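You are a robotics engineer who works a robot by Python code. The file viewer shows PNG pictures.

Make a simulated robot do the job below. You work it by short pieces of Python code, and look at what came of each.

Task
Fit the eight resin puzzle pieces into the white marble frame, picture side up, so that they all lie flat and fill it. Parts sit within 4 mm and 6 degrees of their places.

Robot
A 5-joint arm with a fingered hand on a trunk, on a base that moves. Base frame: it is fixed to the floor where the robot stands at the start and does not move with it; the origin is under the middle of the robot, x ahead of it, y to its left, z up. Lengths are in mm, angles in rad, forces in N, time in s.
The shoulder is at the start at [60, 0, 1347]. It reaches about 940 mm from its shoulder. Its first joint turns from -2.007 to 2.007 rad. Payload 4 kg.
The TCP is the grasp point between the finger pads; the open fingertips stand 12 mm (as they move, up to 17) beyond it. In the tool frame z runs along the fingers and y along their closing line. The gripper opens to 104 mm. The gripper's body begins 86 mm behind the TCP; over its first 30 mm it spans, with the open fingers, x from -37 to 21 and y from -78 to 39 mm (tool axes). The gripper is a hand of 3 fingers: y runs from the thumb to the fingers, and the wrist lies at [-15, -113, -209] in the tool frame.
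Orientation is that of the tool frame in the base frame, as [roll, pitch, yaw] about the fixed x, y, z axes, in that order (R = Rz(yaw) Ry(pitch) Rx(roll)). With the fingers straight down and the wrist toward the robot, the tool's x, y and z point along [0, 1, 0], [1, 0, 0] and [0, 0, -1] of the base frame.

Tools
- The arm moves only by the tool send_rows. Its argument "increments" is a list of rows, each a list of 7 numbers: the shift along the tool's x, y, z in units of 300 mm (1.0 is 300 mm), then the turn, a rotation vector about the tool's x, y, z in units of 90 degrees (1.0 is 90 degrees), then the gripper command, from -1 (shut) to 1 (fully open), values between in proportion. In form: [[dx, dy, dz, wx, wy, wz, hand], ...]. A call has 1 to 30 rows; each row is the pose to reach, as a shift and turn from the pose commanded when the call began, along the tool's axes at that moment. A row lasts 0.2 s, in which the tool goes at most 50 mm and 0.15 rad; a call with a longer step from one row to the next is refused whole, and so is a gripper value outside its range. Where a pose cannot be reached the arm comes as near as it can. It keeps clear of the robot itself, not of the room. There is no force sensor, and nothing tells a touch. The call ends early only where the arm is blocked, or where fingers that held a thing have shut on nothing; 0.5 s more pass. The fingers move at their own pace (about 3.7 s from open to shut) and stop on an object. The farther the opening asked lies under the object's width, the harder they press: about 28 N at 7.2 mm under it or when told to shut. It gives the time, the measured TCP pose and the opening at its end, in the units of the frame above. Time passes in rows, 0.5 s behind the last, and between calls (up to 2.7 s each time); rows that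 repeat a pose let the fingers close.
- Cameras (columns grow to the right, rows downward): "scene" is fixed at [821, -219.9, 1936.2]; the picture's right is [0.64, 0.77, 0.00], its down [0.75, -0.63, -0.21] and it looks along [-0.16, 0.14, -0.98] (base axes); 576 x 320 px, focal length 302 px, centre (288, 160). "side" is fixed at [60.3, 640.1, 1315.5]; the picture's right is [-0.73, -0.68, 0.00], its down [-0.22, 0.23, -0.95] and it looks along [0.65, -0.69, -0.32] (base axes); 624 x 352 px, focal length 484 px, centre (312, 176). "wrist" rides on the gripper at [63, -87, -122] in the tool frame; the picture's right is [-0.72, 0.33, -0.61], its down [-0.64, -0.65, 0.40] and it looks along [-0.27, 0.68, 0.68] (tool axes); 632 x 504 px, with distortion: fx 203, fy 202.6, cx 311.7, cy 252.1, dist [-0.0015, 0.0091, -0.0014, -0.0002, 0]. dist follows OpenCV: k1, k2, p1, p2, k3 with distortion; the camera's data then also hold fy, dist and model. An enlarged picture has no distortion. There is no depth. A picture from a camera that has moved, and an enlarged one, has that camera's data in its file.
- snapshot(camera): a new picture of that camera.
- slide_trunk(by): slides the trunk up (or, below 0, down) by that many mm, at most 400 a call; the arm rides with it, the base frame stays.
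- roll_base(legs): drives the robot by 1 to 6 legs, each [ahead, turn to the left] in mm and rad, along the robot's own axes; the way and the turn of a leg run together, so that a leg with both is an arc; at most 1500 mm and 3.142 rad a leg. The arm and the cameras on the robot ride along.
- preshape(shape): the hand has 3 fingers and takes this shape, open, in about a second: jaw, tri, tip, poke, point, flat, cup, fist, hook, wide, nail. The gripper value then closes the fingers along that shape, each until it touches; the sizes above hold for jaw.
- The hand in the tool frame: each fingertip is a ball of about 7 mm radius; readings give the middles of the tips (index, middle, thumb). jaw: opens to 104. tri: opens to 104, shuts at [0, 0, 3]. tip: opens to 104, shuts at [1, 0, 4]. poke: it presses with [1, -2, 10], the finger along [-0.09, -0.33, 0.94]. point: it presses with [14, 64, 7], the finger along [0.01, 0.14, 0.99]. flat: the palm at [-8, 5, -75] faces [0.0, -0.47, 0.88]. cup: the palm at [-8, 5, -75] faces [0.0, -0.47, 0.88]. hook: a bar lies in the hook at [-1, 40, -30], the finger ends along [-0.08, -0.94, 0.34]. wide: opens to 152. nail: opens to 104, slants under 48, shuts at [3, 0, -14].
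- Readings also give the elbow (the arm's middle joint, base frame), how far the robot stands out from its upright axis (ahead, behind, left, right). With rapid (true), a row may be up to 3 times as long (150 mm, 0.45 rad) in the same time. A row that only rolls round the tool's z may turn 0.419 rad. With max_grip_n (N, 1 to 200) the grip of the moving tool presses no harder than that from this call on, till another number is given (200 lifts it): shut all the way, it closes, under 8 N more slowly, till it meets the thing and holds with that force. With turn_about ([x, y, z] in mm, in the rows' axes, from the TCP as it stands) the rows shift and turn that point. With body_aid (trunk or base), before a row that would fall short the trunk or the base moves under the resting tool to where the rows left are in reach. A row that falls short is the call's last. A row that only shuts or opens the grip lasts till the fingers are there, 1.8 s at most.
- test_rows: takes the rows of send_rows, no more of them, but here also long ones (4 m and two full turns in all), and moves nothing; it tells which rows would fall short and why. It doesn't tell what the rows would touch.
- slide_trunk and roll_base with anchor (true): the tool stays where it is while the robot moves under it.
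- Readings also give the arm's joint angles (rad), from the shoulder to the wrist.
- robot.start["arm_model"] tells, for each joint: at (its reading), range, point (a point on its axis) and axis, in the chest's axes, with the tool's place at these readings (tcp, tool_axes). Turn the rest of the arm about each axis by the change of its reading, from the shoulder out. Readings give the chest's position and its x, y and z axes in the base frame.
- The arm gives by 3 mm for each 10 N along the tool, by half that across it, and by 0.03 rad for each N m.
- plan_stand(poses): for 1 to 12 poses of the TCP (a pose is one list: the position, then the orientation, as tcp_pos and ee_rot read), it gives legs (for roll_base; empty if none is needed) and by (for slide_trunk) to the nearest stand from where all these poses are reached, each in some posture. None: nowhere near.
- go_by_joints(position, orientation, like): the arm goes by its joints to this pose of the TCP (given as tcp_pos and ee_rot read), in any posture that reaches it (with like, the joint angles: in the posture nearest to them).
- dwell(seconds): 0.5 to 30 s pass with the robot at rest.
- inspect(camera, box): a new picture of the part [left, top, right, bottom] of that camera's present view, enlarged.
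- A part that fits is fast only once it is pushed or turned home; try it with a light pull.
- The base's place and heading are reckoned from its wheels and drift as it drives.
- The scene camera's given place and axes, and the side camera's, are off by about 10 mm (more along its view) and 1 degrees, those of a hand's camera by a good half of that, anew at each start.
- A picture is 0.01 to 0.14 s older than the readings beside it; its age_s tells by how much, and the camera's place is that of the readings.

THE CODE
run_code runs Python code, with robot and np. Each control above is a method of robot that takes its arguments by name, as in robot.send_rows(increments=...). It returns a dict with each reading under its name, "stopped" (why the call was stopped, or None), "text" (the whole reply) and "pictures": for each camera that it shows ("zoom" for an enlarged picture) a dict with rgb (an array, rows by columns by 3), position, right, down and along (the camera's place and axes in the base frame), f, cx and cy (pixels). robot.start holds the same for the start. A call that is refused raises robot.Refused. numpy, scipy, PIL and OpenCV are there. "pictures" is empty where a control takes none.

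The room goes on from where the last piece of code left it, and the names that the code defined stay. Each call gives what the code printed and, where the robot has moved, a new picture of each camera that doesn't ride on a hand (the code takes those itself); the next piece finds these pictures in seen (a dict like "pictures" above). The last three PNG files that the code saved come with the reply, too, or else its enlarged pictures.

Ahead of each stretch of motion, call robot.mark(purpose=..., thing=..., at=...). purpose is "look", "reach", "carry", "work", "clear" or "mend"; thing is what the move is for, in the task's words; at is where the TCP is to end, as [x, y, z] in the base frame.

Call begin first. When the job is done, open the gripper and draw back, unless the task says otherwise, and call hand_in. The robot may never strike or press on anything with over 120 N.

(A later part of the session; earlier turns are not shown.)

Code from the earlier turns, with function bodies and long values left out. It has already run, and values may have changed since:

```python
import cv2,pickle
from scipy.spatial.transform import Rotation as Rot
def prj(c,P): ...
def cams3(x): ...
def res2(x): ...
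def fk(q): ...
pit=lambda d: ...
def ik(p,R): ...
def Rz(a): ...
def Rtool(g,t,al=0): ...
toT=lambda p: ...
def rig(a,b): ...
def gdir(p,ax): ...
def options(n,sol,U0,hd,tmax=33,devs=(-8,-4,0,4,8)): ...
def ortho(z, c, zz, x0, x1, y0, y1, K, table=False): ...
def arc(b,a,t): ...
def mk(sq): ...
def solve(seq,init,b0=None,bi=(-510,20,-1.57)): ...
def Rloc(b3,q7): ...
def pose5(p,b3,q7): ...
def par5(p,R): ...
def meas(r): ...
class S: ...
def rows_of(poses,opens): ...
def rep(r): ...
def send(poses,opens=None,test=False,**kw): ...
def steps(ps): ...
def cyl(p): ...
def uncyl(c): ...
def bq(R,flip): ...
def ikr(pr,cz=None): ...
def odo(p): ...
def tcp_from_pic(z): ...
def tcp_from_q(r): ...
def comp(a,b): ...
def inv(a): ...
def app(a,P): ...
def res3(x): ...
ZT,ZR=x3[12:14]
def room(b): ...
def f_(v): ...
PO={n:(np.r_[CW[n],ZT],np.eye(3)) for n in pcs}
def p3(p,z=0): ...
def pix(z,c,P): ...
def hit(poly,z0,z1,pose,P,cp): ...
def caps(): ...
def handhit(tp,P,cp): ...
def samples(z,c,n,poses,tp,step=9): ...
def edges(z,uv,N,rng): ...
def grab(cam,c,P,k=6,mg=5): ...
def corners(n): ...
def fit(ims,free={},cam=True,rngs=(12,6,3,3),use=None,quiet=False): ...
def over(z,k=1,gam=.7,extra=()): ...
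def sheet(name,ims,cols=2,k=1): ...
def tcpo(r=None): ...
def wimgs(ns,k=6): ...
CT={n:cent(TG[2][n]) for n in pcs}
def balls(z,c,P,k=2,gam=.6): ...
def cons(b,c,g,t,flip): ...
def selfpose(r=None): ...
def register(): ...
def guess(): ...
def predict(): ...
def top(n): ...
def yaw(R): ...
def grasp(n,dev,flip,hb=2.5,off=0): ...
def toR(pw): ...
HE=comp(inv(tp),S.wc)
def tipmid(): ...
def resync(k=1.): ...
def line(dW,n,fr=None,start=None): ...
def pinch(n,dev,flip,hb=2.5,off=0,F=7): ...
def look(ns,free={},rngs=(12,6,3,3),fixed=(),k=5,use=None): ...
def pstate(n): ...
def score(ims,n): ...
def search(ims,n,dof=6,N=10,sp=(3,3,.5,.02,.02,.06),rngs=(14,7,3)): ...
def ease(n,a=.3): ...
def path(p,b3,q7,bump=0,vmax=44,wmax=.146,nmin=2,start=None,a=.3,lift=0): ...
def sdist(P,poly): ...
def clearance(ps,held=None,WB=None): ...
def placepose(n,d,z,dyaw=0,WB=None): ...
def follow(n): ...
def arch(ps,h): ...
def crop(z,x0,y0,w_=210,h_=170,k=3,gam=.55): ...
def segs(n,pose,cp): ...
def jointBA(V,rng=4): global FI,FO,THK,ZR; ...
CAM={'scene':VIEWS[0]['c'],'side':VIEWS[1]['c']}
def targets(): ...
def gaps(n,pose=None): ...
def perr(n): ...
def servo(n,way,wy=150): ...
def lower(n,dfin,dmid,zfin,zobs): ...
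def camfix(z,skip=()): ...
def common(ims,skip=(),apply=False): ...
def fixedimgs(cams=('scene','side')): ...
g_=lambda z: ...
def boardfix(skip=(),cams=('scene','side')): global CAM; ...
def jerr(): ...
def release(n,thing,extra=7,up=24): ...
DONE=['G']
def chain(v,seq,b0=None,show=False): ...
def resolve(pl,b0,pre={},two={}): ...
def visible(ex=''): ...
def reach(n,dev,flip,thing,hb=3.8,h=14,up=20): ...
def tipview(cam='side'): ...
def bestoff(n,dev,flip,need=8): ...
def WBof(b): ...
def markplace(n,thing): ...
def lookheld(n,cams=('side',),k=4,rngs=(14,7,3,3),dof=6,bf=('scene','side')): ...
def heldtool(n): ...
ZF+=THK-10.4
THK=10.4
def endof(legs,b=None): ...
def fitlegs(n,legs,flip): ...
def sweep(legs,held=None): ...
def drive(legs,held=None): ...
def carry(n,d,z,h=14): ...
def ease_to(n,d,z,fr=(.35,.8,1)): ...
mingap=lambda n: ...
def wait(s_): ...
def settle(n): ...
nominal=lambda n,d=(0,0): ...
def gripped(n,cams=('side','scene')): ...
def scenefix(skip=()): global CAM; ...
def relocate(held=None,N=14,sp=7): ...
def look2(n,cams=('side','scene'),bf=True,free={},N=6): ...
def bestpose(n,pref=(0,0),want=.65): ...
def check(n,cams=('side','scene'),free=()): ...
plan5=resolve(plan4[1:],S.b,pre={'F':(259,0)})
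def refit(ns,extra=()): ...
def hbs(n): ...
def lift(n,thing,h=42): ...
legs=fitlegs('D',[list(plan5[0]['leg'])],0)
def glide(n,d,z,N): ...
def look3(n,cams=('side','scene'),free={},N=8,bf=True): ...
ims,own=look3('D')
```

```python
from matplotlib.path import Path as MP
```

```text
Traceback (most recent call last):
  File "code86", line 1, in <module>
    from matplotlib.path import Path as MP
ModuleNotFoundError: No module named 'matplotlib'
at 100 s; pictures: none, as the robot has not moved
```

```python
HM=np.zeros((1008,1264),np.uint8)
cv2.fillPoly(HM,[np.array([(640,620),(660,598),(668,565),(684,512),(690,465),(740,428),(770,408),(870,433),(1030,466),(1075,495),(1264,450),(1264,1008),(1170,1008),(1003,864),(970,780),(895,735),(830,645),(812,612),(700,676),(660,676)])],1)
def handhitw(tp,P,c):
    u=(prj(c,P)*203+[311.7,252.1])*2;u=np.clip(np.nan_to_num(u),0,[1263,1007]).astype(int);o=HM[u[:,1],u[:,0]]>0
    I=inv(tp);A=app(I,P);cc=app(I,c[0]);D=cc-A;Ln=np.linalg.norm(D,axis=1);D/=Ln[:,None];cp=caps()
    for (a,b,_),r0,r1 in[(cp[0],8,10),(cp[2],9.5,11),(cp[3],11,9)]:
        for f in np.linspace(0,1,9):
            q=np.array(a)*(1-f)+np.array(b)*f-A;t=np.clip(np.sum(q*D,1),0,Ln);o|=np.linalg.norm(q-t[:,None]*D,axis=1)<r0+(r1-r0)*f
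    return o
_hh=handhit
def handhit(tp,P,cp):
    return handhitw(tp,P,S.wc) if np.linalg.norm(cp-S.wc[0])<5 else _hh(tp,P,cp)
ims,own=look3('D',free={'E':3,'C':3});perr('E');perr('C')
sheet('p1.png',[over(z) for z in own],3,.66)
```

```text
board shift mm, turn mrad [ 0.01 -0.    0.   -0.02 -0.    0.01] 0.13
board since start [ 0.17 -0.04 -0.  ] [ 0.07 -0.2  -7.5 ]
scores [0.92 0.92 0.92 0.82]
si:D 44/0.1 sc:D 23/0.1
fixed only: D off target [ 0.89 -1.7 ] yaw 1.19 bottom over floor [12.11 12.94 14.31 13.4 ] gaps {'near': [1.27, 2.36], 'E': [1.08, 2.71]}
scores [0.8 0.8 0.8 0.8 0.8 0.8 0.8 0.8]
wr:D 102/0.2 si:D 82/0.2 sc:D 44/0.1
base [-533.01   30.88   -0.45] -96.32 tilt diff [-0.16 -0.05  0.  ]
D [-31.13  21.02 889.24] rot [-0.94 -0.96 -0.  ] yaw -28.78 tip bottoms over piece bottom [3.13 3.92] gap [np.float64(-1.95), np.float64(-1.13)]
slip in hand [0.02 0.   0.02] [ 0.    0.08 -0.03]
D off target [ 0.4  -1.75] yaw 1.18 bottom over floor [12.17 13.06 14.03 13.17] gaps {'near': [0.72, 1.8], 'E': [1.27, 2.88]}
E off target [-0.4  -0.64] yaw -0.47 bottom over floor [0. 0. 0. 0.] gaps {'near': [0.52, 0.14], 'left': [1.03, 1.64], 'C': [-0.04, 0.8]}
C off target [-0.17  0.2 ] yaw -1.22 bottom over floor [0. 0. 0. 0.] gaps {'far': [1.09, 0.5], 'left': [0.1, 1.19], 'E': [0.83, -0.0]}
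at 100 s; pictures: p1.png
```

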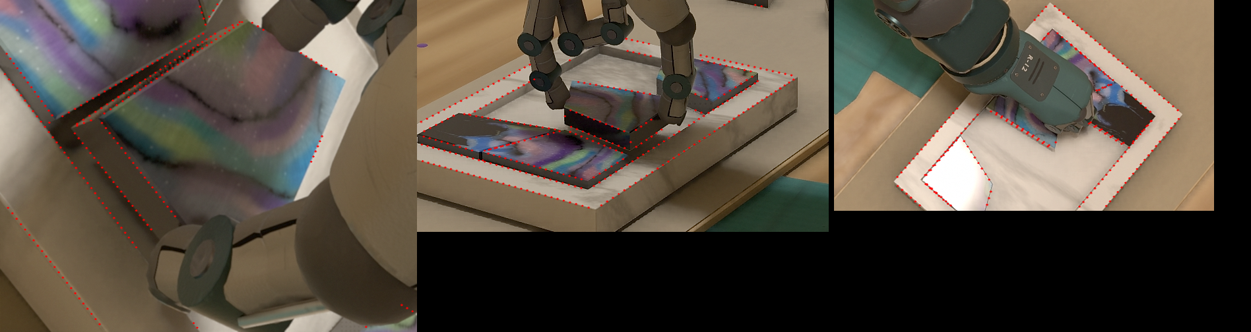

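```python
S.dyaw=np.radians(.1);A=np.array
send(servo('D',[(A([.5,-1.75]),ZF+11.5,.7),(A([.6,-1.7]),ZF+8,1),(A([.6,-1.5]),ZF+5.3,1),(A([.3,-.4]),ZF+4.8,1),(A([-.1,.7]),ZF+4.8,1),(A([-.25,1.35]),ZF+4.8,1)]));jerr()
ims,own=look3('D',free={'E':3,'C':3},N=4);fx=refit('CE',ims+own[:1]);perr('D')
sheet('p1.png',[over(z) for z in own],3,.66)
```

```text
left over [-0.05 -0.   -0.  ]
t 101.3 stopped None w 53.7 tips [[0.8, 34.3, 3.7], [-8.6, -1.3, -59.5], [0.7, -35.7, 2.8]] err [-6.05  0.98 -0.31] [-0.29 -0.05  0.44] base [263.1, -150.0, -1.525] chest z 1167.5
joint err [-3.  -5.3  0.8  9.4  0.6]
board shift mm, turn mrad [ 0.01  0.   -0.   -0.1   0.13  0.01] 0.13
board since start [ 0.18 -0.04 -0.  ] [-0.02 -0.07 -7.5 ]
scores [0.87 0.86 0.86 0.84]
si:D 34/0.0 sc:D 22/0.3
fixed only: D off target [1.86 1.6 ] yaw -0.45 bottom over floor [5.4  6.03 5.92 5.52] gaps {'near': [2.8, 2.37], 'E': [-1.77, -1.66]}
scores [0.75 0.67 0.67 0.66]
wr:D 83/0.5 si:D 66/0.1 sc:D 44/0.9
base [-532.68   30.57   -0.48] -96.26 tilt diff [-0.15 -0.12 -0.  ]
D [-30.69  24.61 881.97] rot [-1.   -0.03 -0.  ] yaw -30.32 tip bottoms over piece bottom [2.97 3.74] gap [np.float64(-2.07), np.float64(-1.15)]
slip in hand [ 0.3   0.13 -0.22] [ 0.08 -0.79  0.74]
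D off target [0.84 1.84] yaw -0.37 bottom over floor [5.33 6.26 6.12 5.53] gaps {'near': [1.74, 1.39], 'E': [-0.77, -1.06]}
si:C 88/0.5 si:D 67/0.2 si:E 78/0.3 si:G 25/0.3 si:fr 278/0.2 sc:C 58/0.5 sc:D 44/0.9 sc:E 36/0.4 sc:G 43/0.4 sc:fr 185/0.1 sc:B 4/0.0 wr:G 283/0.5 wr:fr 1009/0.2 wr:C 240/0.4 wr:D 249/0.4 wr:E 291/0.4 wr:A 236/0.2 wr:B 160/0.2 wr:F 77/0.6 wr:H 145/0.9
C off target [0.06 0.29] yaw -0.9 bottom over floor [0. 0. 0. 0.] gaps {'far': [0.77, 0.39], 'left': [0.1, 0.94], 'E': [1.74, 0.68]}
E off target [-0.27  0.76] yaw 0.1 bottom over floor [0. 0. 0. 0.] gaps {'near': [0.45, 0.45], 'left': [-0.04, -0.16], 'C': [0.67, 1.73]}
D off target [0.84 1.84] yaw -0.37 bottom over floor [5.33 6.26 6.12 5.53] gaps {'near': [1.74, 1.39], 'E': [-0.14, -0.46]}
at 101 s; pictures: scene, side, p1.png
```

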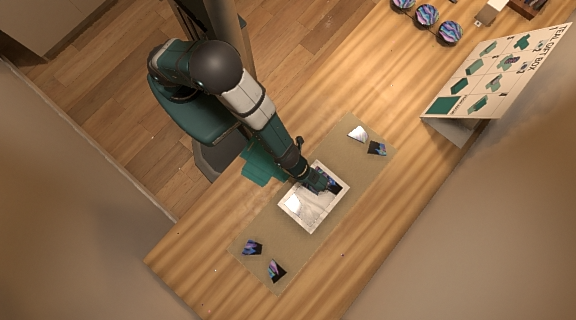

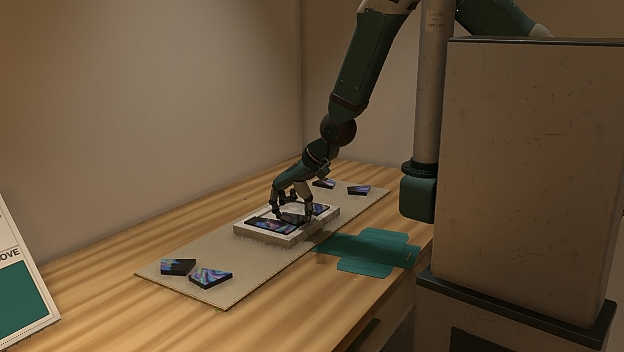

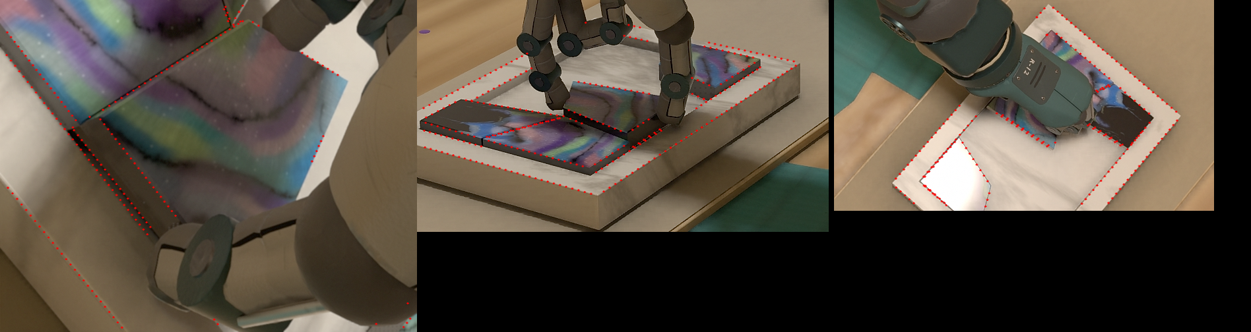

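```python
send(line([-.7,-.15,-1.2],0,[np.array([.2,.5,.8]),1.]));jerr()
ims,own=look3('D',N=5)
if gaps('D')['near'].min()>.15 or (top('D')[:2,2]-THK).max()<ZR-.4:
    release('D','fourth resin puzzle piece');ims,own=check('D',free='CE')
sheet('p1.png',[over(z) for z in own],3,.66)
```

```text
t 102.1 stopped None w 53.7 tips [[0.8, 34.3, 3.7], [-8.6, -1.3, -59.5], [0.7, -35.7, 2.8]] err [-6.29  1.36  0.39] [-0.29 -0.04  0.44] base [263.1, -150.0, -1.525] chest z 1167.5
joint err [-3.2 -5.6 -0.9 11.4  0.7]
board shift mm, turn mrad [ 0.06  0.03 -0.01  0.03  0.11 -0.2 ] 0.11
board since start [ 0.24 -0.   -0.01] [ 0.01  0.05 -7.7 ]
scores [0.93 0.93 0.85 0.79]
si:D 31/0.0 sc:D 22/0.3
fixed only: D off target [0.55 1.66] yaw 0.09 bottom over floor [4.43 5.95 6.4  5.25] gaps {'near': [1.34, 1.41], 'E': [0.03, 0.13]}
scores [0.82 0.82 0.82 0.82 0.82]
wr:D 86/0.4 si:D 64/0.1 sc:D 44/0.7
base [-533.16   30.78    0.18] -96.26 tilt diff [-0.12 -0.13  0.  ]
D [-31.29  24.71 881.82] rot [-1.76 -0.22  0.  ] yaw -30.3 tip bottoms over piece bottom [3.01 3.78] gap [np.float64(-2.03), np.float64(-1.13)]
slip in hand [-0.15 -0.    0.03] [ 0.01 -0.81  0.  ]
D off target [0.24 1.94] yaw -0.35 bottom over floor [4.71 6.34 6.31 5.22] gaps {'near': [1.17, 0.84], 'E': [0.0, -0.3]}
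t 104.1 stopped None w 67.4 tips [[-0.6, 39.8, 4.2], [-9.1, -4.7, -48.3], [-0.1, -41.4, 3.5]] err [-6.37 -0.33 -0.61] [-0.3  -0.04  0.44] base [263.1, -150.0, -1.525] chest z 1167.5
board shift mm, turn mrad [ 0.03  0.02 -0.01  0.11 -0.44 -0.14] 0.11
board since start [ 0.27  0.02 -0.02] [ 0.11 -0.39 -7.84]
scores [0.89 0.89 0.89 0.89 0.88 0.74]
si:D 40/0.1 sc:D 25/0.4
wr:G 199/0.4 wr:fr 997/0.2 wr:C 230/0.3 wr:D 300/0.2 wr:E 386/0.4 wr:H 108/0.4 wr:A 202/0.2 wr:B 115/0.2 wr:F 94/0.2 si:C 42/0.4 si:D 41/0.5 si:E 46/0.4 si:G 23/0.3 si:fr 185/0.1 sc:C 26/0.3 sc:D 26/0.2 sc:E 17/0.4 sc:G 27/0.4 sc:fr 111/0.1
base [-533.61   30.5    -0.82] -96.25 tilt diff [-0.17 -0.07 -0.  ]
D off target [0.31 0.9 ] yaw 0.43 bottom over floor [ 0.18 -0.01 -0.41 -0.18] gaps {'near': [0.75, 1.13], 'E': [0.46, 0.74]}
C off target [-0.11  0.21] yaw -1.33 bottom over floor [0. 0. 0. 0.] gaps {'far': [1.05, 0.39], 'left': [0.05, 1.23], 'E': [1.78, 0.2]}
E off target [-0.24  0.75] yaw 0.24 bottom over floor [0. 0. 0. 0.] gaps {'near': [0.42, 0.52], 'left': [0.04, -0.25], 'C': [0.18, 1.77]}
at 104 s; pictures: scene, side, p1.png
```

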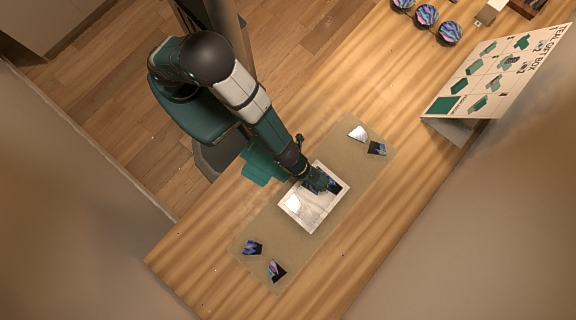

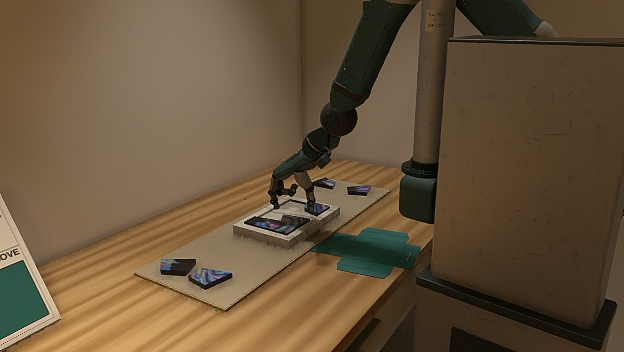

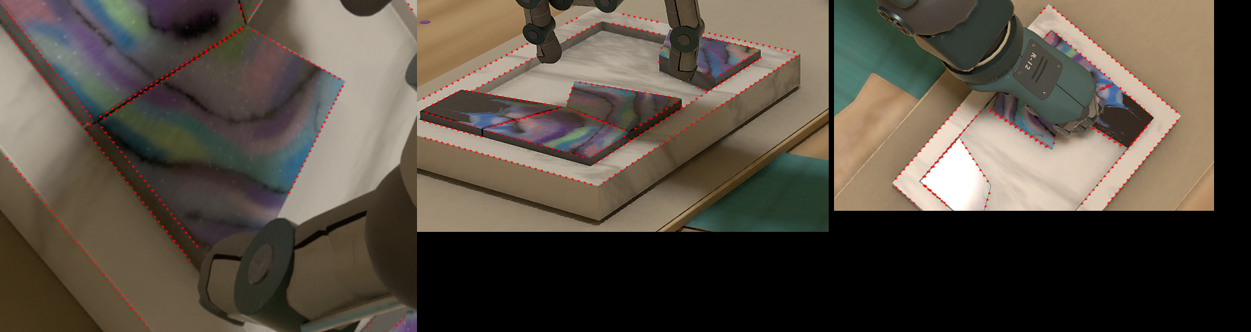

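```python
settle('D');bestpose('H',(0,0),.3)
plan6=resolve(plan5[1:],S.b,pre={'F':(259,0)})
dev=plan6[0]['dev'];print('off',bestoff('H',dev,0,7.5))
resync(.7);ims=reach('H',dev,0,'fifth resin puzzle piece',hb=4.2,h=14,up=20)
fx=refit('CDEG')
sheet('p1.png',[over(wimgs('H',4)[0]),tipview('side'),over(fx[5])],3,.66)
```

```text
aim [0.29 0.25] -0.15 {'far': [0.54, 0.34], 'D': [0.73, 0.29], 'C': [0.41, 1.74]}
1020.3806803297078 9
H 0 0 pre 0 0 0 pick at [-534.   31.  -96.] [144. 261. 147.] leg -176 7 place at [-526.  207.  -89.] [229. 176. 136.] tau -19 dev -3
B 0 1 pre 0 0 0 pick at [-526.  207.  -89.] [192. 213.   2.] leg 120 1 place at [-521.   86.  -87.] [  1. 404. 134.] tau -16 dev -2
F 0 0 pre 1 263 -4 pick at [-516. -177.  -91.] [323.  82.  80.] leg -644 2 place at [-518.  467.  -89.] [112. 293. 271.] tau -21 dev -3
A 0 1 pre 0 0 0 pick at [-518.  467.  -89.] [278. 127. 147.] leg 231 -4 place at [-521.  235.  -93.] [ 29. 376. 161.] tau -10 dev 1
off 0
grasp H tau -18.9 width 57.2 index [34.1 11.5 37.3 20.5] thumb [37.7 16.4 21.7 16. ]
12 [23 26 31 26 25 27 46 41 37 21 27 23] [-1.3   0.9   0.    1.6   0.   -0.07 -0.52]
t 107.1 stopped None w 72.2 tips [[-0.7, 42.5, 3.6], [-9.1, -4.7, -48.3], [0.1, -43.4, 2.6]] err [-6.37  2.86 -1.18] [-0.28  0.22 -0.01] base [263.1, -150.0, -1.525] chest z 1167.5
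wr:F 183/0.2 wr:H 101/0.3
base [-533.26   32.59    1.77] -96.45 tilt diff [-0.08  0.03 -0.  ]
si:C 152/0.3 si:D 152/0.1 si:E 177/0.1 si:G 146/0.3 si:fr 767/0.1 si:F 41/0.2 si:H 33/1.0 sc:C 164/0.2 sc:D 175/0.5 sc:E 143/0.8 sc:G 104/0.4 sc:fr 542/0.1 sc:B 4/0.1
C off target [ 0.18 -0.01] yaw -0.98 bottom over floor [0. 0. 0. 0.] gaps {'far': [0.68, 0.24], 'left': [0.37, 1.27], 'E': [1.85, 0.85]}
D off target [0.45 0.68] yaw 0.38 bottom over floor [0. 0. 0. 0.] gaps {'near': [0.98, 1.33], 'E': [0.27, 0.75]}
E off target [-0.35  0.46] yaw -0.04 bottom over floor [0. 0. 0. 0.] gaps {'near': [0.41, 0.32], 'left': [0.18, 0.24], 'D': [0.76, 0.27], 'C': [0.83, 1.84]}
G off target [ 0.32 -0.43] yaw -0.24 bottom over floor [0. 0. 0. 0.] gaps {'near': [0.96, 1.02], 'right': [0.44, -0.0]}
at 107 s; pictures: scene, side, p1.png
```

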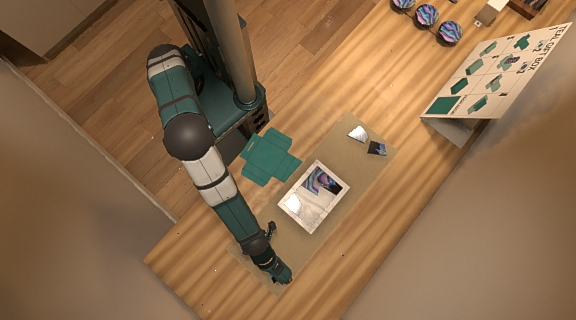

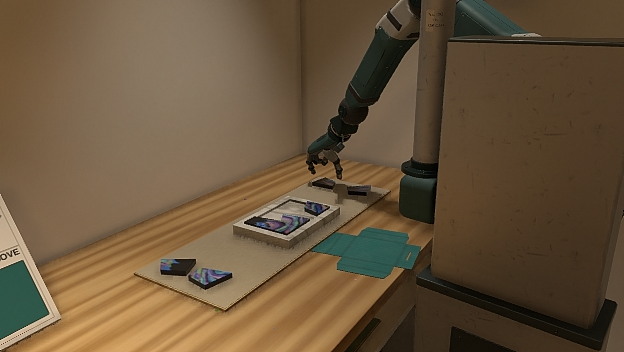

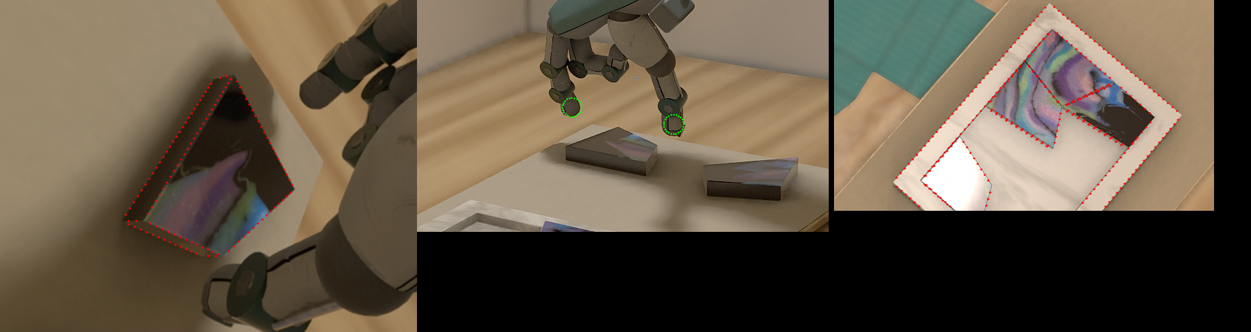

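```python
pinch('H',dev,0,4.2);own=gripped('H')
if hbs('H').max()<5.3 and abs(S.last['gripper_width']-S.wd+5)<3:
    lift('H','fifth resin puzzle piece');ims,own=look3('H',N=5)
sheet('p1.png',[over(z) for z in own],3,.66)
```

```text
grasp H tau -19.1 width 57.2 index [34.1 11.5 37.3 20.5] thumb [37.7 16.4 21.7 16. ]
move [  1.32   0.96 -21.32] rot [-0.39 -0.32  0.48]
t 109.6 stopped None w 51.7 tips [[0.7, 31.1, 4.1], [-9.5, -3.8, -53.1], [0.0, -36.2, 2.8]] err [-6.02  2.69 -1.06] [-0.3   0.33 -0.08] base [263.1, -150.0, -1.525] chest z 1167.5
board shift mm, turn mrad [-0.01  0.01  0.05 -0.04  0.73 -0.12] 0.14
board since start [0.26 0.03 0.03] [ 0.08  0.34 -7.96]
scores [0.69 0.65 0.65 0.65 0.65 0.42]
wr:H 108/0.3 si:H 36/0.8 sc:H 9/0.6
H [  68.02 -276.81  860.16] rot [0. 0. 0.] yaw 0.02 tip bottoms over piece bottom [3.18 3.4 ] gap [np.float64(-4.2), np.float64(-0.24)]
wr:F 182/0.1 wr:H 113/0.1 si:F 47/0.2 si:G 32/0.3 si:H 37/0.9 si:fr 77/0.1 sc:F 4/0.5 sc:H 9/0.2
base [-534.26   32.78    0.37] -96.47 tilt diff [ 0.06  0.14 -0.  ]
H [  67.6  -276.62  860.42] rot [-0.04  0.89  0.  ] yaw -0.62 tip bottoms over piece bottom [2.88 2.37] gap [np.float64(-3.79), np.float64(-0.34)]
t 111.0 stopped None w 51.3 tips [[-1.0, 31.3, 4.5], [-9.2, -2.5, -57.9], [0.0, -36.2, 2.8]] err [-5.95  2.09 -2.16] [-0.13  0.36 -0.09] base [263.1, -150.0, -1.525] chest z 1167.5
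board shift mm, turn mrad [-0.01 -0.   -0.02 -0.08 -0.12 -0.11] 0.13
board since start [0.26 0.03 0.01] [-0.01  0.22 -8.07]
scores [0.78 0.78 0.78 0.54]
si:H 26/0.1 sc:H 8/0.0
fixed only: H off target [  34.72 -301.97] yaw -10.77 bottom over floor [26.97 26.48 26.1  26.83] gaps {'far': [-27.61, -38.45], 'D': [-105.73, -113.07], 'C': [310.09, 298.47]}
scores [0.81 0.81 0.81 0.81 0.81]
wr:H 132/0.2 si:H 70/1.2 sc:H 18/0.1
base [-534.88   31.25    1.28] -96.26 tilt diff [-0.26 -0.24 -0.  ]
H [  67.54 -276.26  902.51] rot [-0.15 -0.25 -0.  ] yaw -0.53 tip bottoms over piece bottom [2.54 2.86] gap [np.float64(-2.94), np.float64(-0.84)]
slip in hand [-0.39 -0.41  0.08] [-0.78  0.1   0.34]
H off target [  34.7  -301.98] yaw -10.55 bottom over floor [26.16 26.3  26.56 26.45] gaps {'far': [-27.79, -38.42], 'D': [-105.91, -113.11], 'C': [310.14, 298.78]}
at 111 s; pictures: scene, side, p1.png
```

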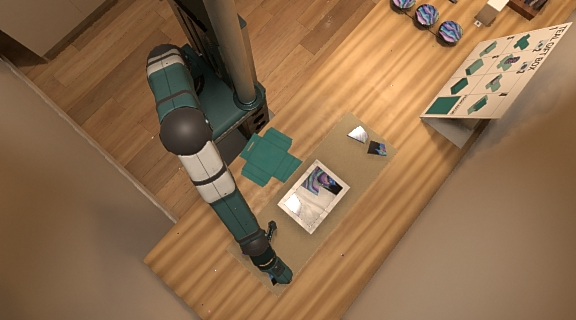

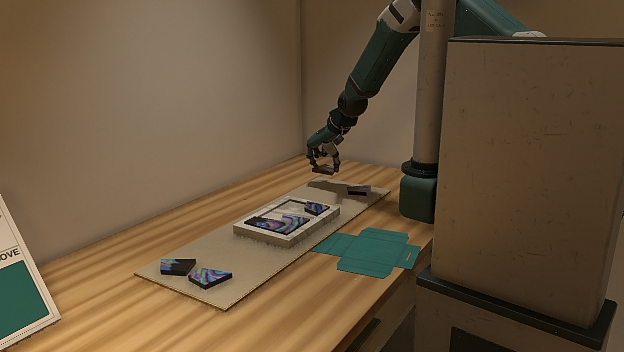

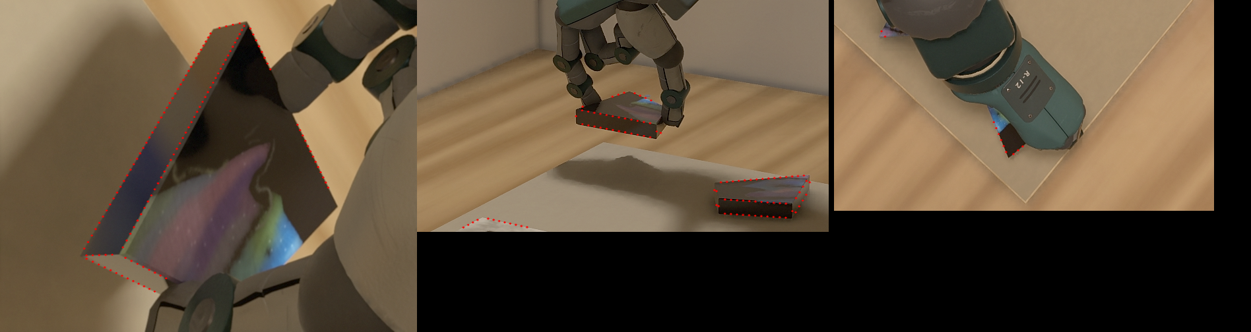

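```python
legs=fitlegs('H',[list(plan6[0]['leg'])],0)
drive(legs,'H');relocate('H',N=8)
ims,own=look3('H',N=5)
d=bestpose('H',(0,0),.3)
glide('H',d+[.6,-.4],ZF+14.5,6)
ims,own=look3('H',N=6,free={'C':3,'D':3});perr('C');perr('D')
sheet('p1.png',[over(z) for z in own],3,.66)
```

```text
legs [[-171.26710671367002, 0.1354586437665902]] end [-527.78  202.24  -88.5 ] q [-1.35  0.75  0.    1.94  0.   -0.26 -0.51]
room 13.0 hand clear 22 tcp [[79.0, -225.0], [98.0, -124.0], [111.0, -21.0], [111.0, -21.0]]
t 112.5 stopped None w 51.3 tips [[-1.0, 31.3, 4.5], [-9.2, -2.5, -57.9], [0.0, -36.2, 2.8]] err [ 3.19 -1.96 -3.06] [-0.14  0.41 -0.37] base [245.6, 20.9, -1.382] chest z 1167.4
odometry vs plan [2.   0.56 0.43]
relocate [0.69 0.69 0.68 0.67 0.67 0.27 0.23 0.2 ] [-3.25 -6.33 -1.  ]
base [-527.93  199.68    1.28] -88.35 tilt diff [0. 0. 0.]
board shift mm, turn mrad [-0.03  0.03 -0.01  0.02 -0.01  0.01] 0.14
board since start [0.22 0.06 0.  ] [ 0.01  0.2  -8.06]
scores [0.81 0.81 0.81 0.71]
si:H 30/0.1 sc:H 24/0.2
fixed only: H off target [ 79.2  -48.32] yaw -2.81 bottom over floor [26.96 26.5  26.13 26.79] gaps {'far': [-76.85, -79.74], 'D': [48.72, 46.56], 'C': [62.11, 59.86]}
scores [0.65 0.52 0.52 0.52 0.52]
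wr:H 63/0.1 si:H 66/0.5 sc:H 46/0.3
base [-526.9   199.53   -0.79] -88.35 tilt diff [-0.03  0.41 -0.  ]
H [111.99 -22.51 902.72] rot [ 0.51  0.88 -0.  ] yaw 7.01 tip bottoms over piece bottom [1.76 1.49] gap [np.float64(-2.35), np.float64(-1.44)]
slip in hand [-0.49 -0.65 -0.96] [0.59 0.55 0.2 ]
H off target [ 79.15 -48.22] yaw -3.02 bottom over floor [27.33 26.79 25.91 26.38] gaps {'far': [-76.56, -79.66], 'D': [48.73, 46.43], 'C': [62.13, 59.65]}
aim [0.31 0.18] -0.15 {'far': [0.52, 0.32], 'D': [0.69, 0.28], 'C': [0.39, 1.3]}
left over [ 0.22 -0.04  0.01]
[21 21 20 14  7  4] (np.float64(23.711415912115633), 0.013579834820839711)
t 114.2 stopped None w 51.3 tips [[-1.0, 31.3, 4.5], [-9.2, -2.5, -57.9], [0.0, -36.2, 2.8]] err [ 0.9  -2.89  0.32] [-0.37  0.41 -0.39] base [245.7, 20.8, -1.382] chest z 1166.8
joint err [-1.5 -0.8 -2.7 10.3  9.9]
board shift mm, turn mrad [ 0.02 -0.    0.01 -0.09 -0.13  0.  ] 0.14
board since start [0.24 0.05 0.01] [-0.08  0.07 -8.06]
scores [0.97 0.97 0.97 0.58]
si:H 50/0.1 sc:H 22/0.1
fixed only: H off target [1.24 1.14] yaw 0.11 bottom over floor [14.47 14.96 15.73 15.3 ] gaps {'far': [-0.69, -0.64], 'D': [1.91, 1.67], 'C': [-0.45, 0.77]}
scores [0.93 0.93 0.93 0.93 0.93 0.93]
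wr:H 125/0.2 si:H 98/0.1 sc:H 44/0.1
base [-526.62  200.31    0.99] -88.45 tilt diff [-0.08 -0.02  0.  ]
H [ 34.19  26.78 891.26] rot [-0.36 -0.96  0.  ] yaw 10.21 tip bottoms over piece bottom [2.51 2.85] gap [np.float64(-2.94), np.float64(-0.87)]
slip in hand [0.43 0.64 0.95] [-0.6  -0.77 -0.2 ]
H off target [1.35 1.06] yaw 0.18 bottom over floor [14.35 14.86 15.76 15.4 ] gaps {'far': [-0.87, -0.74], 'D': [1.97, 1.6], 'C': [-0.17, 0.96]}
C off target [0.12 0.15] yaw -0.84 bottom over floor [0. 0. 0. 0.] gaps {'far': [0.7, 0.35], 'left': [0.25, 1.04], 'E': [1.7, 0.83]}
D off target [0.43 0.75] yaw 0.64 bottom over floor [0. 0. 0. 0.] gaps {'near': [0.83, 1.42], 'E': [0.11, 0.84]}
at 114 s; pictures: scene, side, p1.png
```

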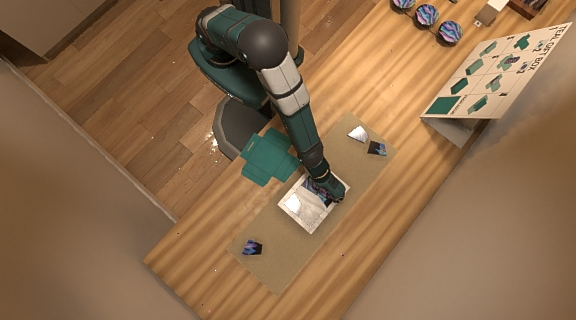

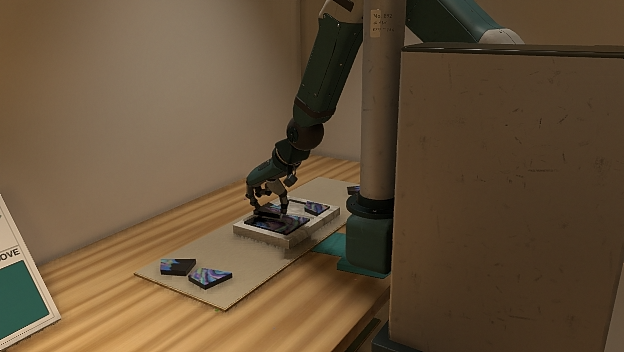

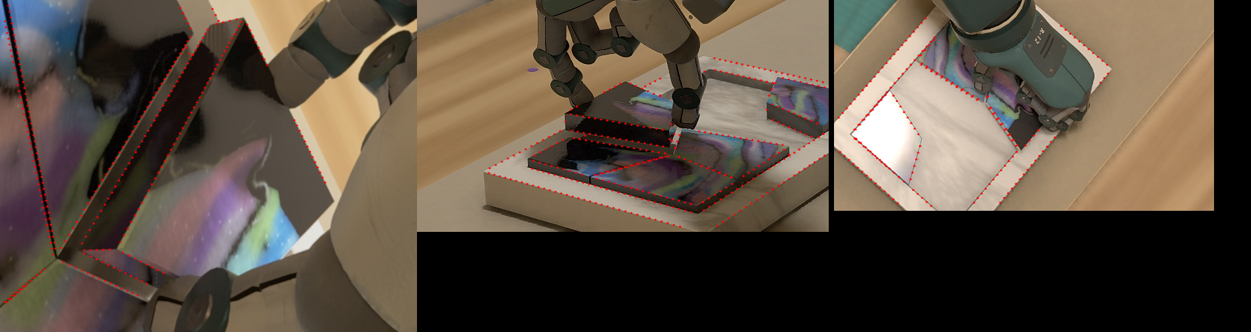

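```python
S.dyaw=np.radians(0)
send(servo('H',[(A([1.1,.3]),ZF+13.5,.8),(A([1.,0]),ZF+11.2,1),(A([.9,0]),ZF+9.9,1),(A([.3,.2]),ZF+9.8,1),(A([-.25,.35]),ZF+9.8,1)]));jerr()
ims,own=look3('H',N=4,free={'C':3,'D':3});perr('C');perr('D')
sheet('p1.png',[over(z) for z in own],3,.66)
```

```text
left over [-0.1   0.02 -0.01]
t 115.7 stopped None w 51.5 tips [[1.2, 30.4, 5.1], [-9.4, -1.9, -59.2], [-2.0, -35.5, 3.0]] err [ 1.37 -0.64 -0.36] [-0.2   0.2  -0.41] base [245.6, 20.8, -1.382] chest z 1166.8
joint err [ 0.6 -0.  -2.6  5.7  5.1]
board shift mm, turn mrad [-0.03 -0.03  0.22  1.3  -1.84  0.03] 0.13
board since start [0.21 0.03 0.23] [ 1.21 -1.77 -8.03]
scores [0.92 0.87 0.75 0.69]
si:H 37/0.1 sc:H 19/0.1
fixed only: H off target [ 0.9  -0.66] yaw 2.43 bottom over floor [9.67 9.55 9.05 8.94] gaps {'far': [-1.32, 1.08], 'D': [-0.73, 0.38], 'C': [0.18, 3.97]}
scores [0.9 0.9 0.9 0.9]
wr:H 88/0.1 si:H 72/0.2 sc:H 34/0.2
base [-526.13  200.57    0.44] -88.41 tilt diff [-0.2   0.11 -0.  ]
H [ 33.7   25.14 885.45] rot [-0.09  0.48  0.  ] yaw 12.52 tip bottoms over piece bottom [1.53 3.12] gap [np.float64(-4.06), np.float64(-1.3)]
slip in hand [-0.06  0.09  0.1 ] [-0.37  0.45 -2.38]
H off target [ 0.86 -0.58] yaw 2.5 bottom over floor [9.63 9.52 9.12 9.05] gaps {'far': [-1.34, 1.13], 'D': [-0.56, 0.31], 'C': [0.17, 3.53]}
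C off target [-0.21  0.  ] yaw -0.4 bottom over floor [0. 0. 0. 0.] gaps {'far': [0.92, 0.84], 'left': [0.51, 0.96], 'E': [1.35, 0.88]}
D off target [0.47 0.33] yaw 1.07 bottom over floor [0. 0. 0. 0.] gaps {'near': [0.66, 1.65], 'E': [0.38, 1.5]}
at 116 s; pictures: scene, side, p1.png
```

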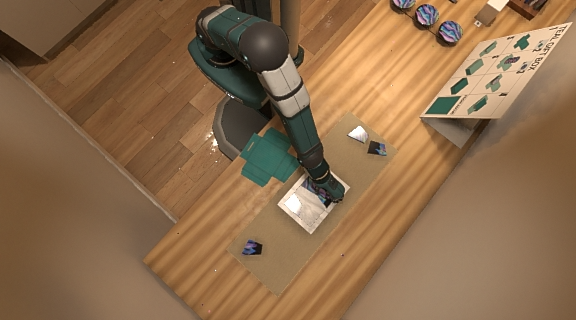

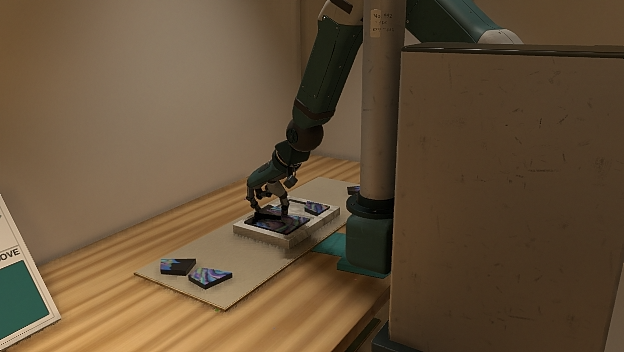

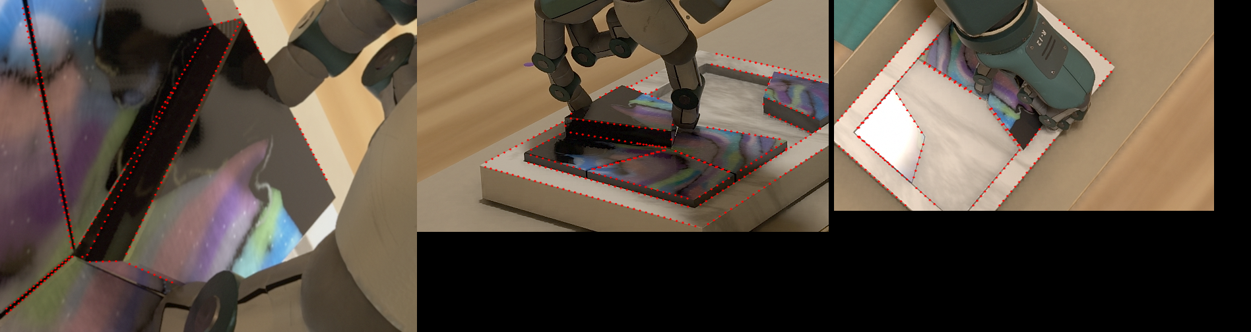

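```python
send(line([.5,-.1,1.5],2));jerr()
ims,own=look3('H',N=4,free={'C':3,'D':3});perr('C');perr('D');bestpose('H',(0,0),.3)
sheet('p1.png',[over(z) for z in own],3,.66)
```

```text
t 116.6 stopped None w 51.0 tips [[-0.4, 31.0, 4.2], [-9.4, -1.9, -59.2], [-0.5, -36.2, 2.9]] err [ 1.8  -2.56 -0.76] [-0.2   0.21 -0.42] base [245.7, 20.8, -1.382] chest z 1166.8
joint err [ 0.6 -1.   2.3  1.8  5.2]
board shift mm, turn mrad [ 0.02  0.03 -0.21 -1.36  1.8  -0.05] 0.14
board since start [0.23 0.06 0.02] [-0.13  0.04 -8.08]
scores [0.9  0.83 0.77 0.77]
si:H 39/0.1 sc:H 19/0.1
fixed only: H off target [-0.02 -0.2 ] yaw 0.48 bottom over floor [10.38 10.57 10.57 10.18] gaps {'far': [0.53, 0.97], 'D': [0.01, -0.44], 'C': [0.78, 1.75]}
scores [0.89 0.89 0.89 0.89]
wr:H 101/0.1 si:H 78/0.1 sc:H 40/0.1
base [-526.18  200.35    0.48] -88.39 tilt diff [-0.14  0.04 -0.  ]
H [ 32.78  25.6  886.58] rot [-0.39  0.11  0.  ] yaw 10.54 tip bottoms over piece bottom [2.72 2.79] gap [np.float64(-3.42), np.float64(-0.58)]
slip in hand [ 0.32  0.06 -0.17] [ 0.44 -0.42  1.96]
H off target [-0.06 -0.12] yaw 0.52 bottom over floor [10.41 10.6  10.59 10.2 ] gaps {'far': [0.55, 1.02], 'D': [0.07, -0.36], 'C': [0.7, 1.68]}
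C off target [-0.27 -0.  ] yaw -0.38 bottom over floor [0. 0. 0. 0.] gaps {'far': [0.98, 0.92], 'left': [0.53, 0.95], 'E': [1.28, 0.84]}
D off target [0.33 0.42] yaw 1.08 bottom over floor [0. 0. 0. 0.] gaps {'near': [0.52, 1.51], 'E': [0.31, 1.43]}
aim [0.32 0.47] -0.05 {'far': [0.45, 0.35], 'D': [1.06, 0.26], 'C': [0.42, 0.73]}
at 117 s; pictures: scene, side, p1.png
```

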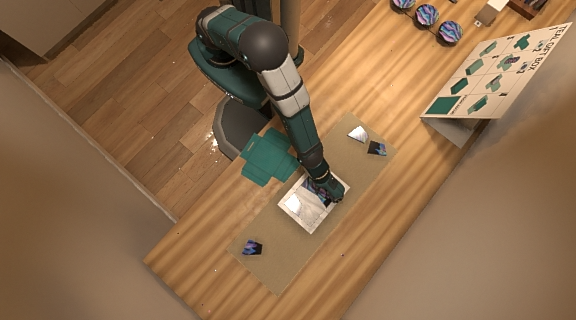

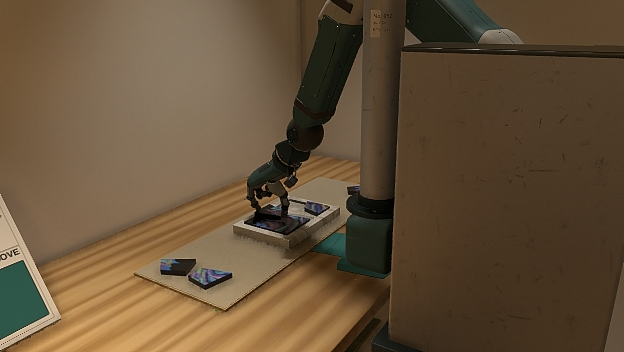

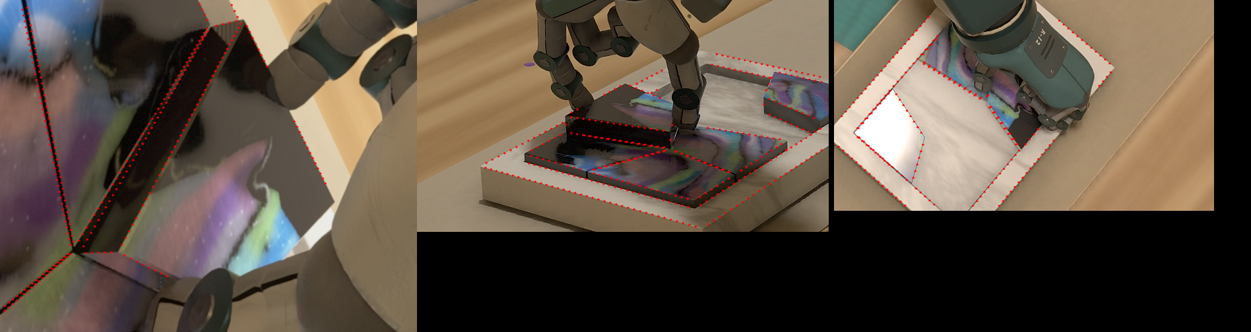

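```python
S.dyaw=np.radians(.1)
ease_to('H',(.25,.45),ZF+10.4,(.6,1))
ims,own=look3('H',N=4,free={'C':3,'D':3})
g_=gaps('H')
if g_['far'].min()>.15 and min(g_['D'].min(),g_['C'].min())>-.05:
    release('H','fifth resin puzzle piece');ims,own=check('H',free='CD')
sheet('p1.png',[over(z) for z in own],3,.66)
```

```text
left over [-0.03  0.01 -0.  ]
t 117.0 stopped None w 51.0 tips [[-0.4, 31.0, 4.2], [-9.4, -1.9, -59.2], [-0.5, -36.2, 2.9]] err [ 0.93 -2.2  -0.73] [-0.2   0.51 -0.5 ] base [245.6, 20.8, -1.382] chest z 1166.8
joint err [-1.1 -1.4 -3.3  9.3 11.1]
board shift mm, turn mrad [-0.   -0.01 -0.01  0.12  0.07 -0.03] 0.15
board since start [0.22 0.05 0.01] [-0.02  0.11 -8.11]
scores [0.94 0.94 0.94 0.92]
si:H 50/0.1 sc:H 21/0.1
fixed only: H off target [1.22 0.55] yaw -0.03 bottom over floor [11.41 11.32 11.27 11.42] gaps {'far': [-0.45, -0.53], 'D': [1.89, 1.1], 'C': [0.46, 0.79]}
scores [0.9 0.9 0.9 0.9]
wr:H 121/0.2 si:H 98/0.2 sc:H 42/0.1
base [-527.29  198.09    0.37] -88.24 tilt diff [-0.35  0.05  0.  ]
H [ 33.95  26.36 887.51] rot [ 0.01  0.09 -0.  ] yaw 10.07 tip bottoms over piece bottom [2.65 2.7 ] gap [np.float64(-3.35), np.float64(-0.6)]
slip in hand [ 0.06 -0.06 -0.1 ] [0.03 0.01 0.04]
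H off target [1.11 0.64] yaw 0.05 bottom over floor [11.44 11.4  11.33 11.34] gaps {'far': [-0.38, -0.38], 'D': [2.12, 1.39], 'C': [0.3, 0.75]}
at 117 s; pictures: scene, side, p1.png
```

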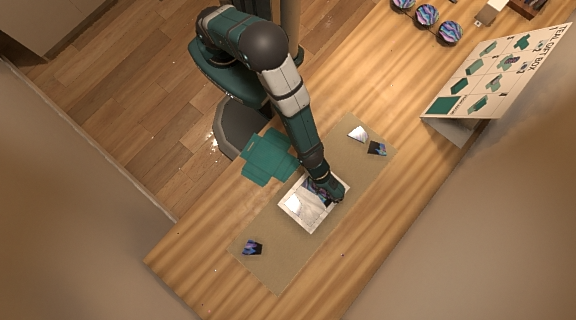

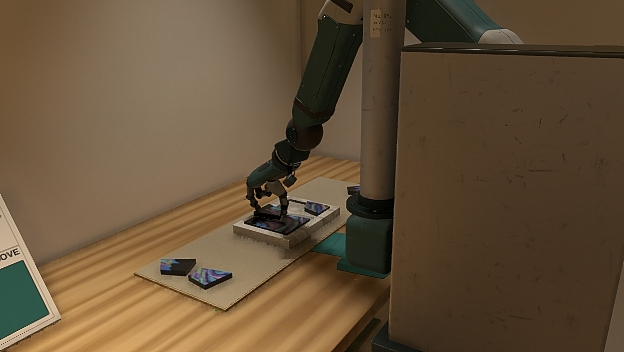

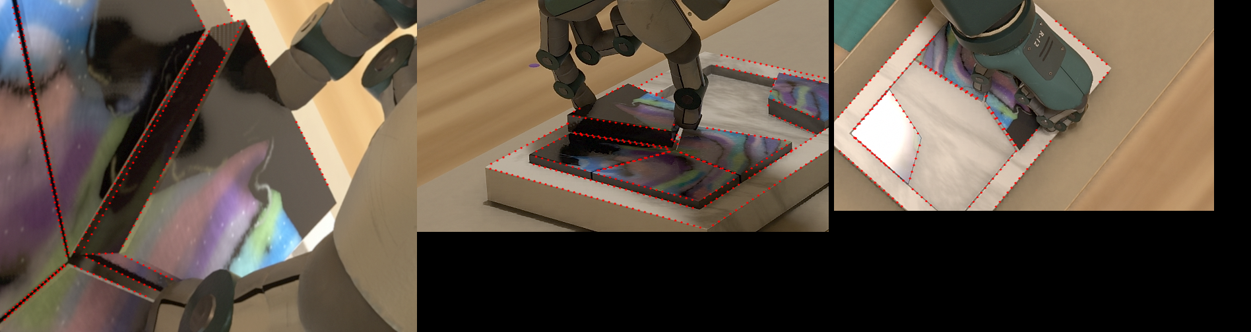

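```python
send(line([-.65,-.12,-.7],0,[.5,.9,1]));jerr()
ims,own=look3('H',N=4,free={'C':3,'D':3})
g_=gaps('H')
if g_['far'].min()>.15 and min(g_['D'].min(),g_['C'].min())>-.05:
    release('H','fifth resin puzzle piece');ims,own=check('H',free='CD')
sheet('p1.png',[over(z) for z in own],3,.66)
```

```text
t 117.8 stopped None w 51.0 tips [[-0.4, 31.0, 4.2], [-9.4, -1.9, -59.2], [-0.5, -36.2, 2.9]] err [ 1.12 -2.72 -0.43] [-0.2   0.51 -0.48] base [245.6, 20.8, -1.382] chest z 1166.8
joint err [ 0.5 -0.2 -1.1  6.9  9.2]
board shift mm, turn mrad [ 0.01 -0.01  0.   -0.09 -0.02  0.04] 0.13
board since start [0.24 0.04 0.01] [-0.11  0.09 -8.07]
scores [0.89 0.77 0.7  0.55]
si:H 34/0.1 sc:H 20/0.1
fixed only: H off target [0.14 0.6 ] yaw -0.18 bottom over floor [10.24 10.12 10.07 10.27] gaps {'far': [0.71, 0.47], 'D': [1.41, 0.53], 'C': [0.27, 0.45]}
scores [0.9 0.9 0.9 0.9]
wr:H 90/0.1 si:H 66/0.1 sc:H 40/0.2
base [-526.16  200.6     0.98] -88.4 tilt diff [-0.13 -0.07 -0.  ]
H [ 32.81  26.42 886.34] rot [ 0.15  0.   -0.  ] yaw 9.9 tip bottoms over piece bottom [2.66 2.74] gap [np.float64(-3.33), np.float64(-0.63)]
slip in hand [-0.   -0.03  0.02] [-0.03 -0.02  0.  ]
H off target [-0.02  0.7 ] yaw -0.13 bottom over floor [10.24 10.15 10.11 10.27] gaps {'far': [0.84, 0.66], 'D': [1.32, 0.47], 'C': [0.16, 0.62]}
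t 119.8 stopped None w 67.5 tips [[-0.2, 38.5, 3.4], [-9.3, -4.5, -47.4], [0.6, -39.9, 3.6]] err [ 1.39 -2.37 -0.13] [-0.2   0.52 -0.48] base [245.6, 20.8, -1.382] chest z 1166.8
board shift mm, turn mrad [-0.    0.01 -0.    0.01 -0.01 -0.02] 0.14
board since start [0.23 0.05 0.01] [-0.1   0.08 -8.09]
scores [0.95 0.95 0.94 0.94 0.87 0.85]
si:H 21/0.2 sc:H 23/0.2
wr:D 445/0.2 wr:F 51/0.2 wr:G 337/0.5 wr:fr 1168/0.3 wr:C 223/0.2 wr:E 471/0.5 wr:H 361/0.2 wr:B 90/0.5 si:C 44/0.2 si:D 36/0.3 si:E 45/0.1 si:G 30/0.5 si:H 37/0.1 si:fr 179/0.2 sc:D 30/0.6 sc:G 34/0.5 sc:H 23/0.7 sc:fr 121/0.3
base [-525.38  200.69    1.36] -88.46 tilt diff [-0.18 -0.17  0.  ]
H off target [-0.37  1.22] yaw -0.27 bottom over floor [0.25 0.1  0.12 0.42] gaps {'far': [1.24, 0.92], 'D': [1.33, 0.43], 'C': [-0.28, 0.07]}
C off target [-0.24  0.21] yaw -0.63 bottom over floor [0. 0. 0. 0.] gaps {'far': [1.0, 0.79], 'left': [0.24, 0.87], 'E': [1.29, 0.61]}
D off target [-0.14  0.55] yaw 1.01 bottom over floor [0. 0. 0. 0.] gaps {'near': [0.09, 1.01], 'E': [0.29, 1.35]}
at 120 s; pictures: scene, side, p1.png
```

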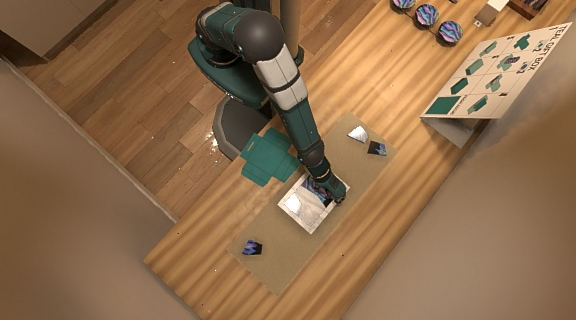

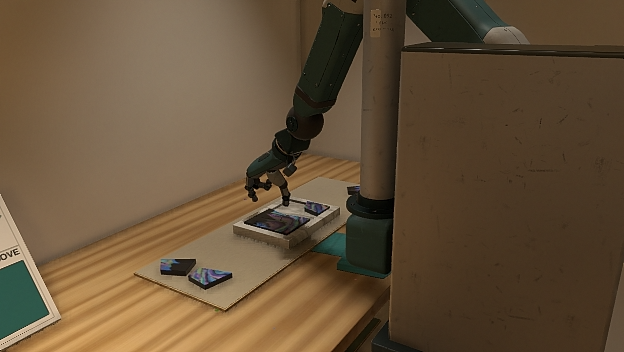

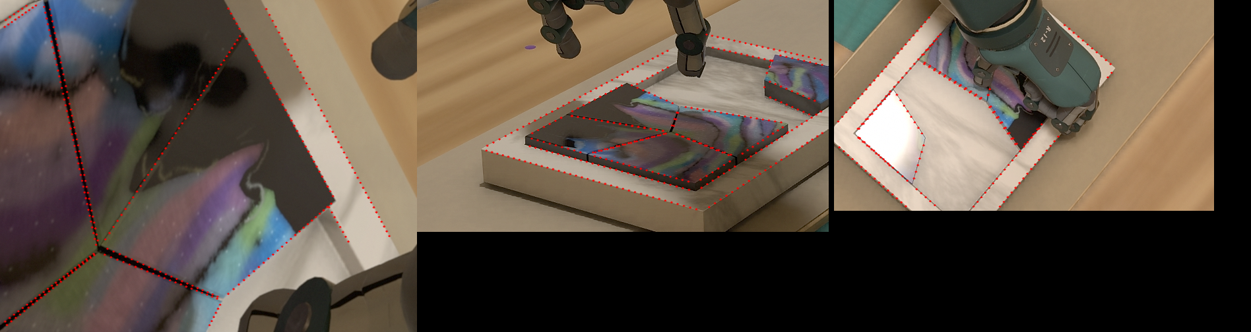

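```python
settle('H')
plan7=resolve(plan6[1:],S.b,pre={'F':(259,0)})
dev=plan7[0]['dev'];print('off',bestoff('B',dev,0,7.5))
resync(.7);ims=reach('B',dev,0,'sixth resin puzzle piece',hb=4.4,h=12,up=20)
fx=refit('CDEGH')
sheet('p1.png',[over(wimgs('B',4)[0]),tipview('side'),over(fx[6])],3,.66)
```

```text
831.3884610858198 10
B 0 1 pre 0 0 0 pick at [-525.  201.  -88.] [191. 214.  -1.] leg 119 1 place at [-521.   81.  -87.] [  2. 403. 127.] tau -16 dev -2
F 0 0 pre 1 258 -3 pick at [-516. -177.  -91.] [324.  81.  83.] leg -644 1 place at [-517.  467.  -89.] [112. 293. 267.] tau -21 dev -3
A 0 1 pre 0 0 0 pick at [-517.  467.  -89.] [278. 127. 143.] leg 230 -4 place at [-523.  236.  -94.] [ 27. 378. 157.] tau -10 dev 1
off 0
grasp B tau -15.8 width 61.0 index [37.8 14.  21.  21.2] thumb [37.8 10.8 30.3 19.6]
10 [29 30 29 31 50 45 39 24 19 13] [-1.79  0.81  0.    1.8   0.   -0.16 -0.44]
t 122.2 stopped None w 76.8 tips [[-0.5, 44.4, 3.9], [-9.3, -4.5, -47.4], [-0.5, -45.2, 3.0]] err [1.54 1.66 0.38] [ 0.02  0.02 -0.26] base [245.6, 20.8, -1.382] chest z 1166.8
wr:fr 39/0.1 wr:A 206/0.2 wr:B 130/0.2
base [-524.1   199.78    2.19] -88.52 tilt diff [-0.16 -0.27 -0.  ]
si:C 194/0.2 si:D 194/0.1 si:E 223/0.1 si:G 181/0.3 si:H 127/0.2 si:fr 853/0.1 si:F 20/0.5 sc:C 151/0.4 sc:D 222/0.4 sc:E 175/0.5 sc:G 143/0.4 sc:H 207/0.2 sc:fr 664/0.2 sc:B 4/0.1
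C off target [0.15 0.1 ] yaw -0.62 bottom over floor [0. 0. 0. 0.] gaps {'far': [0.62, 0.41], 'left': [0.36, 0.98], 'E': [1.82, 1.0], 'H': [0.49, 0.33]}
D off target [-0.15  0.3 ] yaw 1.19 bottom over floor [0. 0. 0. 0.] gaps {'near': [-0.01, 1.09], 'H': [0.69, 1.81], 'E': [0.65, 1.73]}
E off target [-0.33  0.56] yaw 0.12 bottom over floor [0. 0. 0. 0.] gaps {'near': [0.37, 0.39], 'left': [0.17, 0.03], 'D': [1.73, 0.65], 'C': [0.99, 1.81]}
G off target [ 0.37 -0.35] yaw -0.19 bottom over floor [0. 0. 0. 0.] gaps {'near': [0.98, 1.09], 'right': [0.49, 0.11]}
H off target [0.25 0.66] yaw -0.42 bottom over floor [0. 0. 0. 0.] gaps {'far': [0.72, 0.25], 'D': [1.79, 0.67], 'C': [0.33, 0.49]}
Traceback (most recent call last):
  File "code97", line 6, in <module>
    sheet('p1.png',[over(wimgs('B',4)[0]),tipview('side'),over(fx[6])],3,.66)
                                          ~~~~~~~^^^^^^^^
  File "code51", line 18, in tipview
    ft=app(comp(S.wc,inv(HE)),S.last['fingertips'])[[0,2]];return balls(grab(cam,CAM[cam],ft),CAM[cam],ft,1)
                                                                  ~~~~~^^^^^^^^^^^^^^^^^^^^^^^^^^^^^^^^^^^^^
  File "code29", line 16, in balls
    im=cv2.resize((255*(z['rgb']/255.)**gam).astype(np.uint8),None,fx=k,fy=k,interpolation=cv2.INTER_CUBIC)
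                        ~^^^^^^^
TypeError: 'NoneType' object is not subscriptable
at 122 s; pictures: scene, side, 1035_zoom.png, 1036_zoom.png, 1037_zoom.png
```

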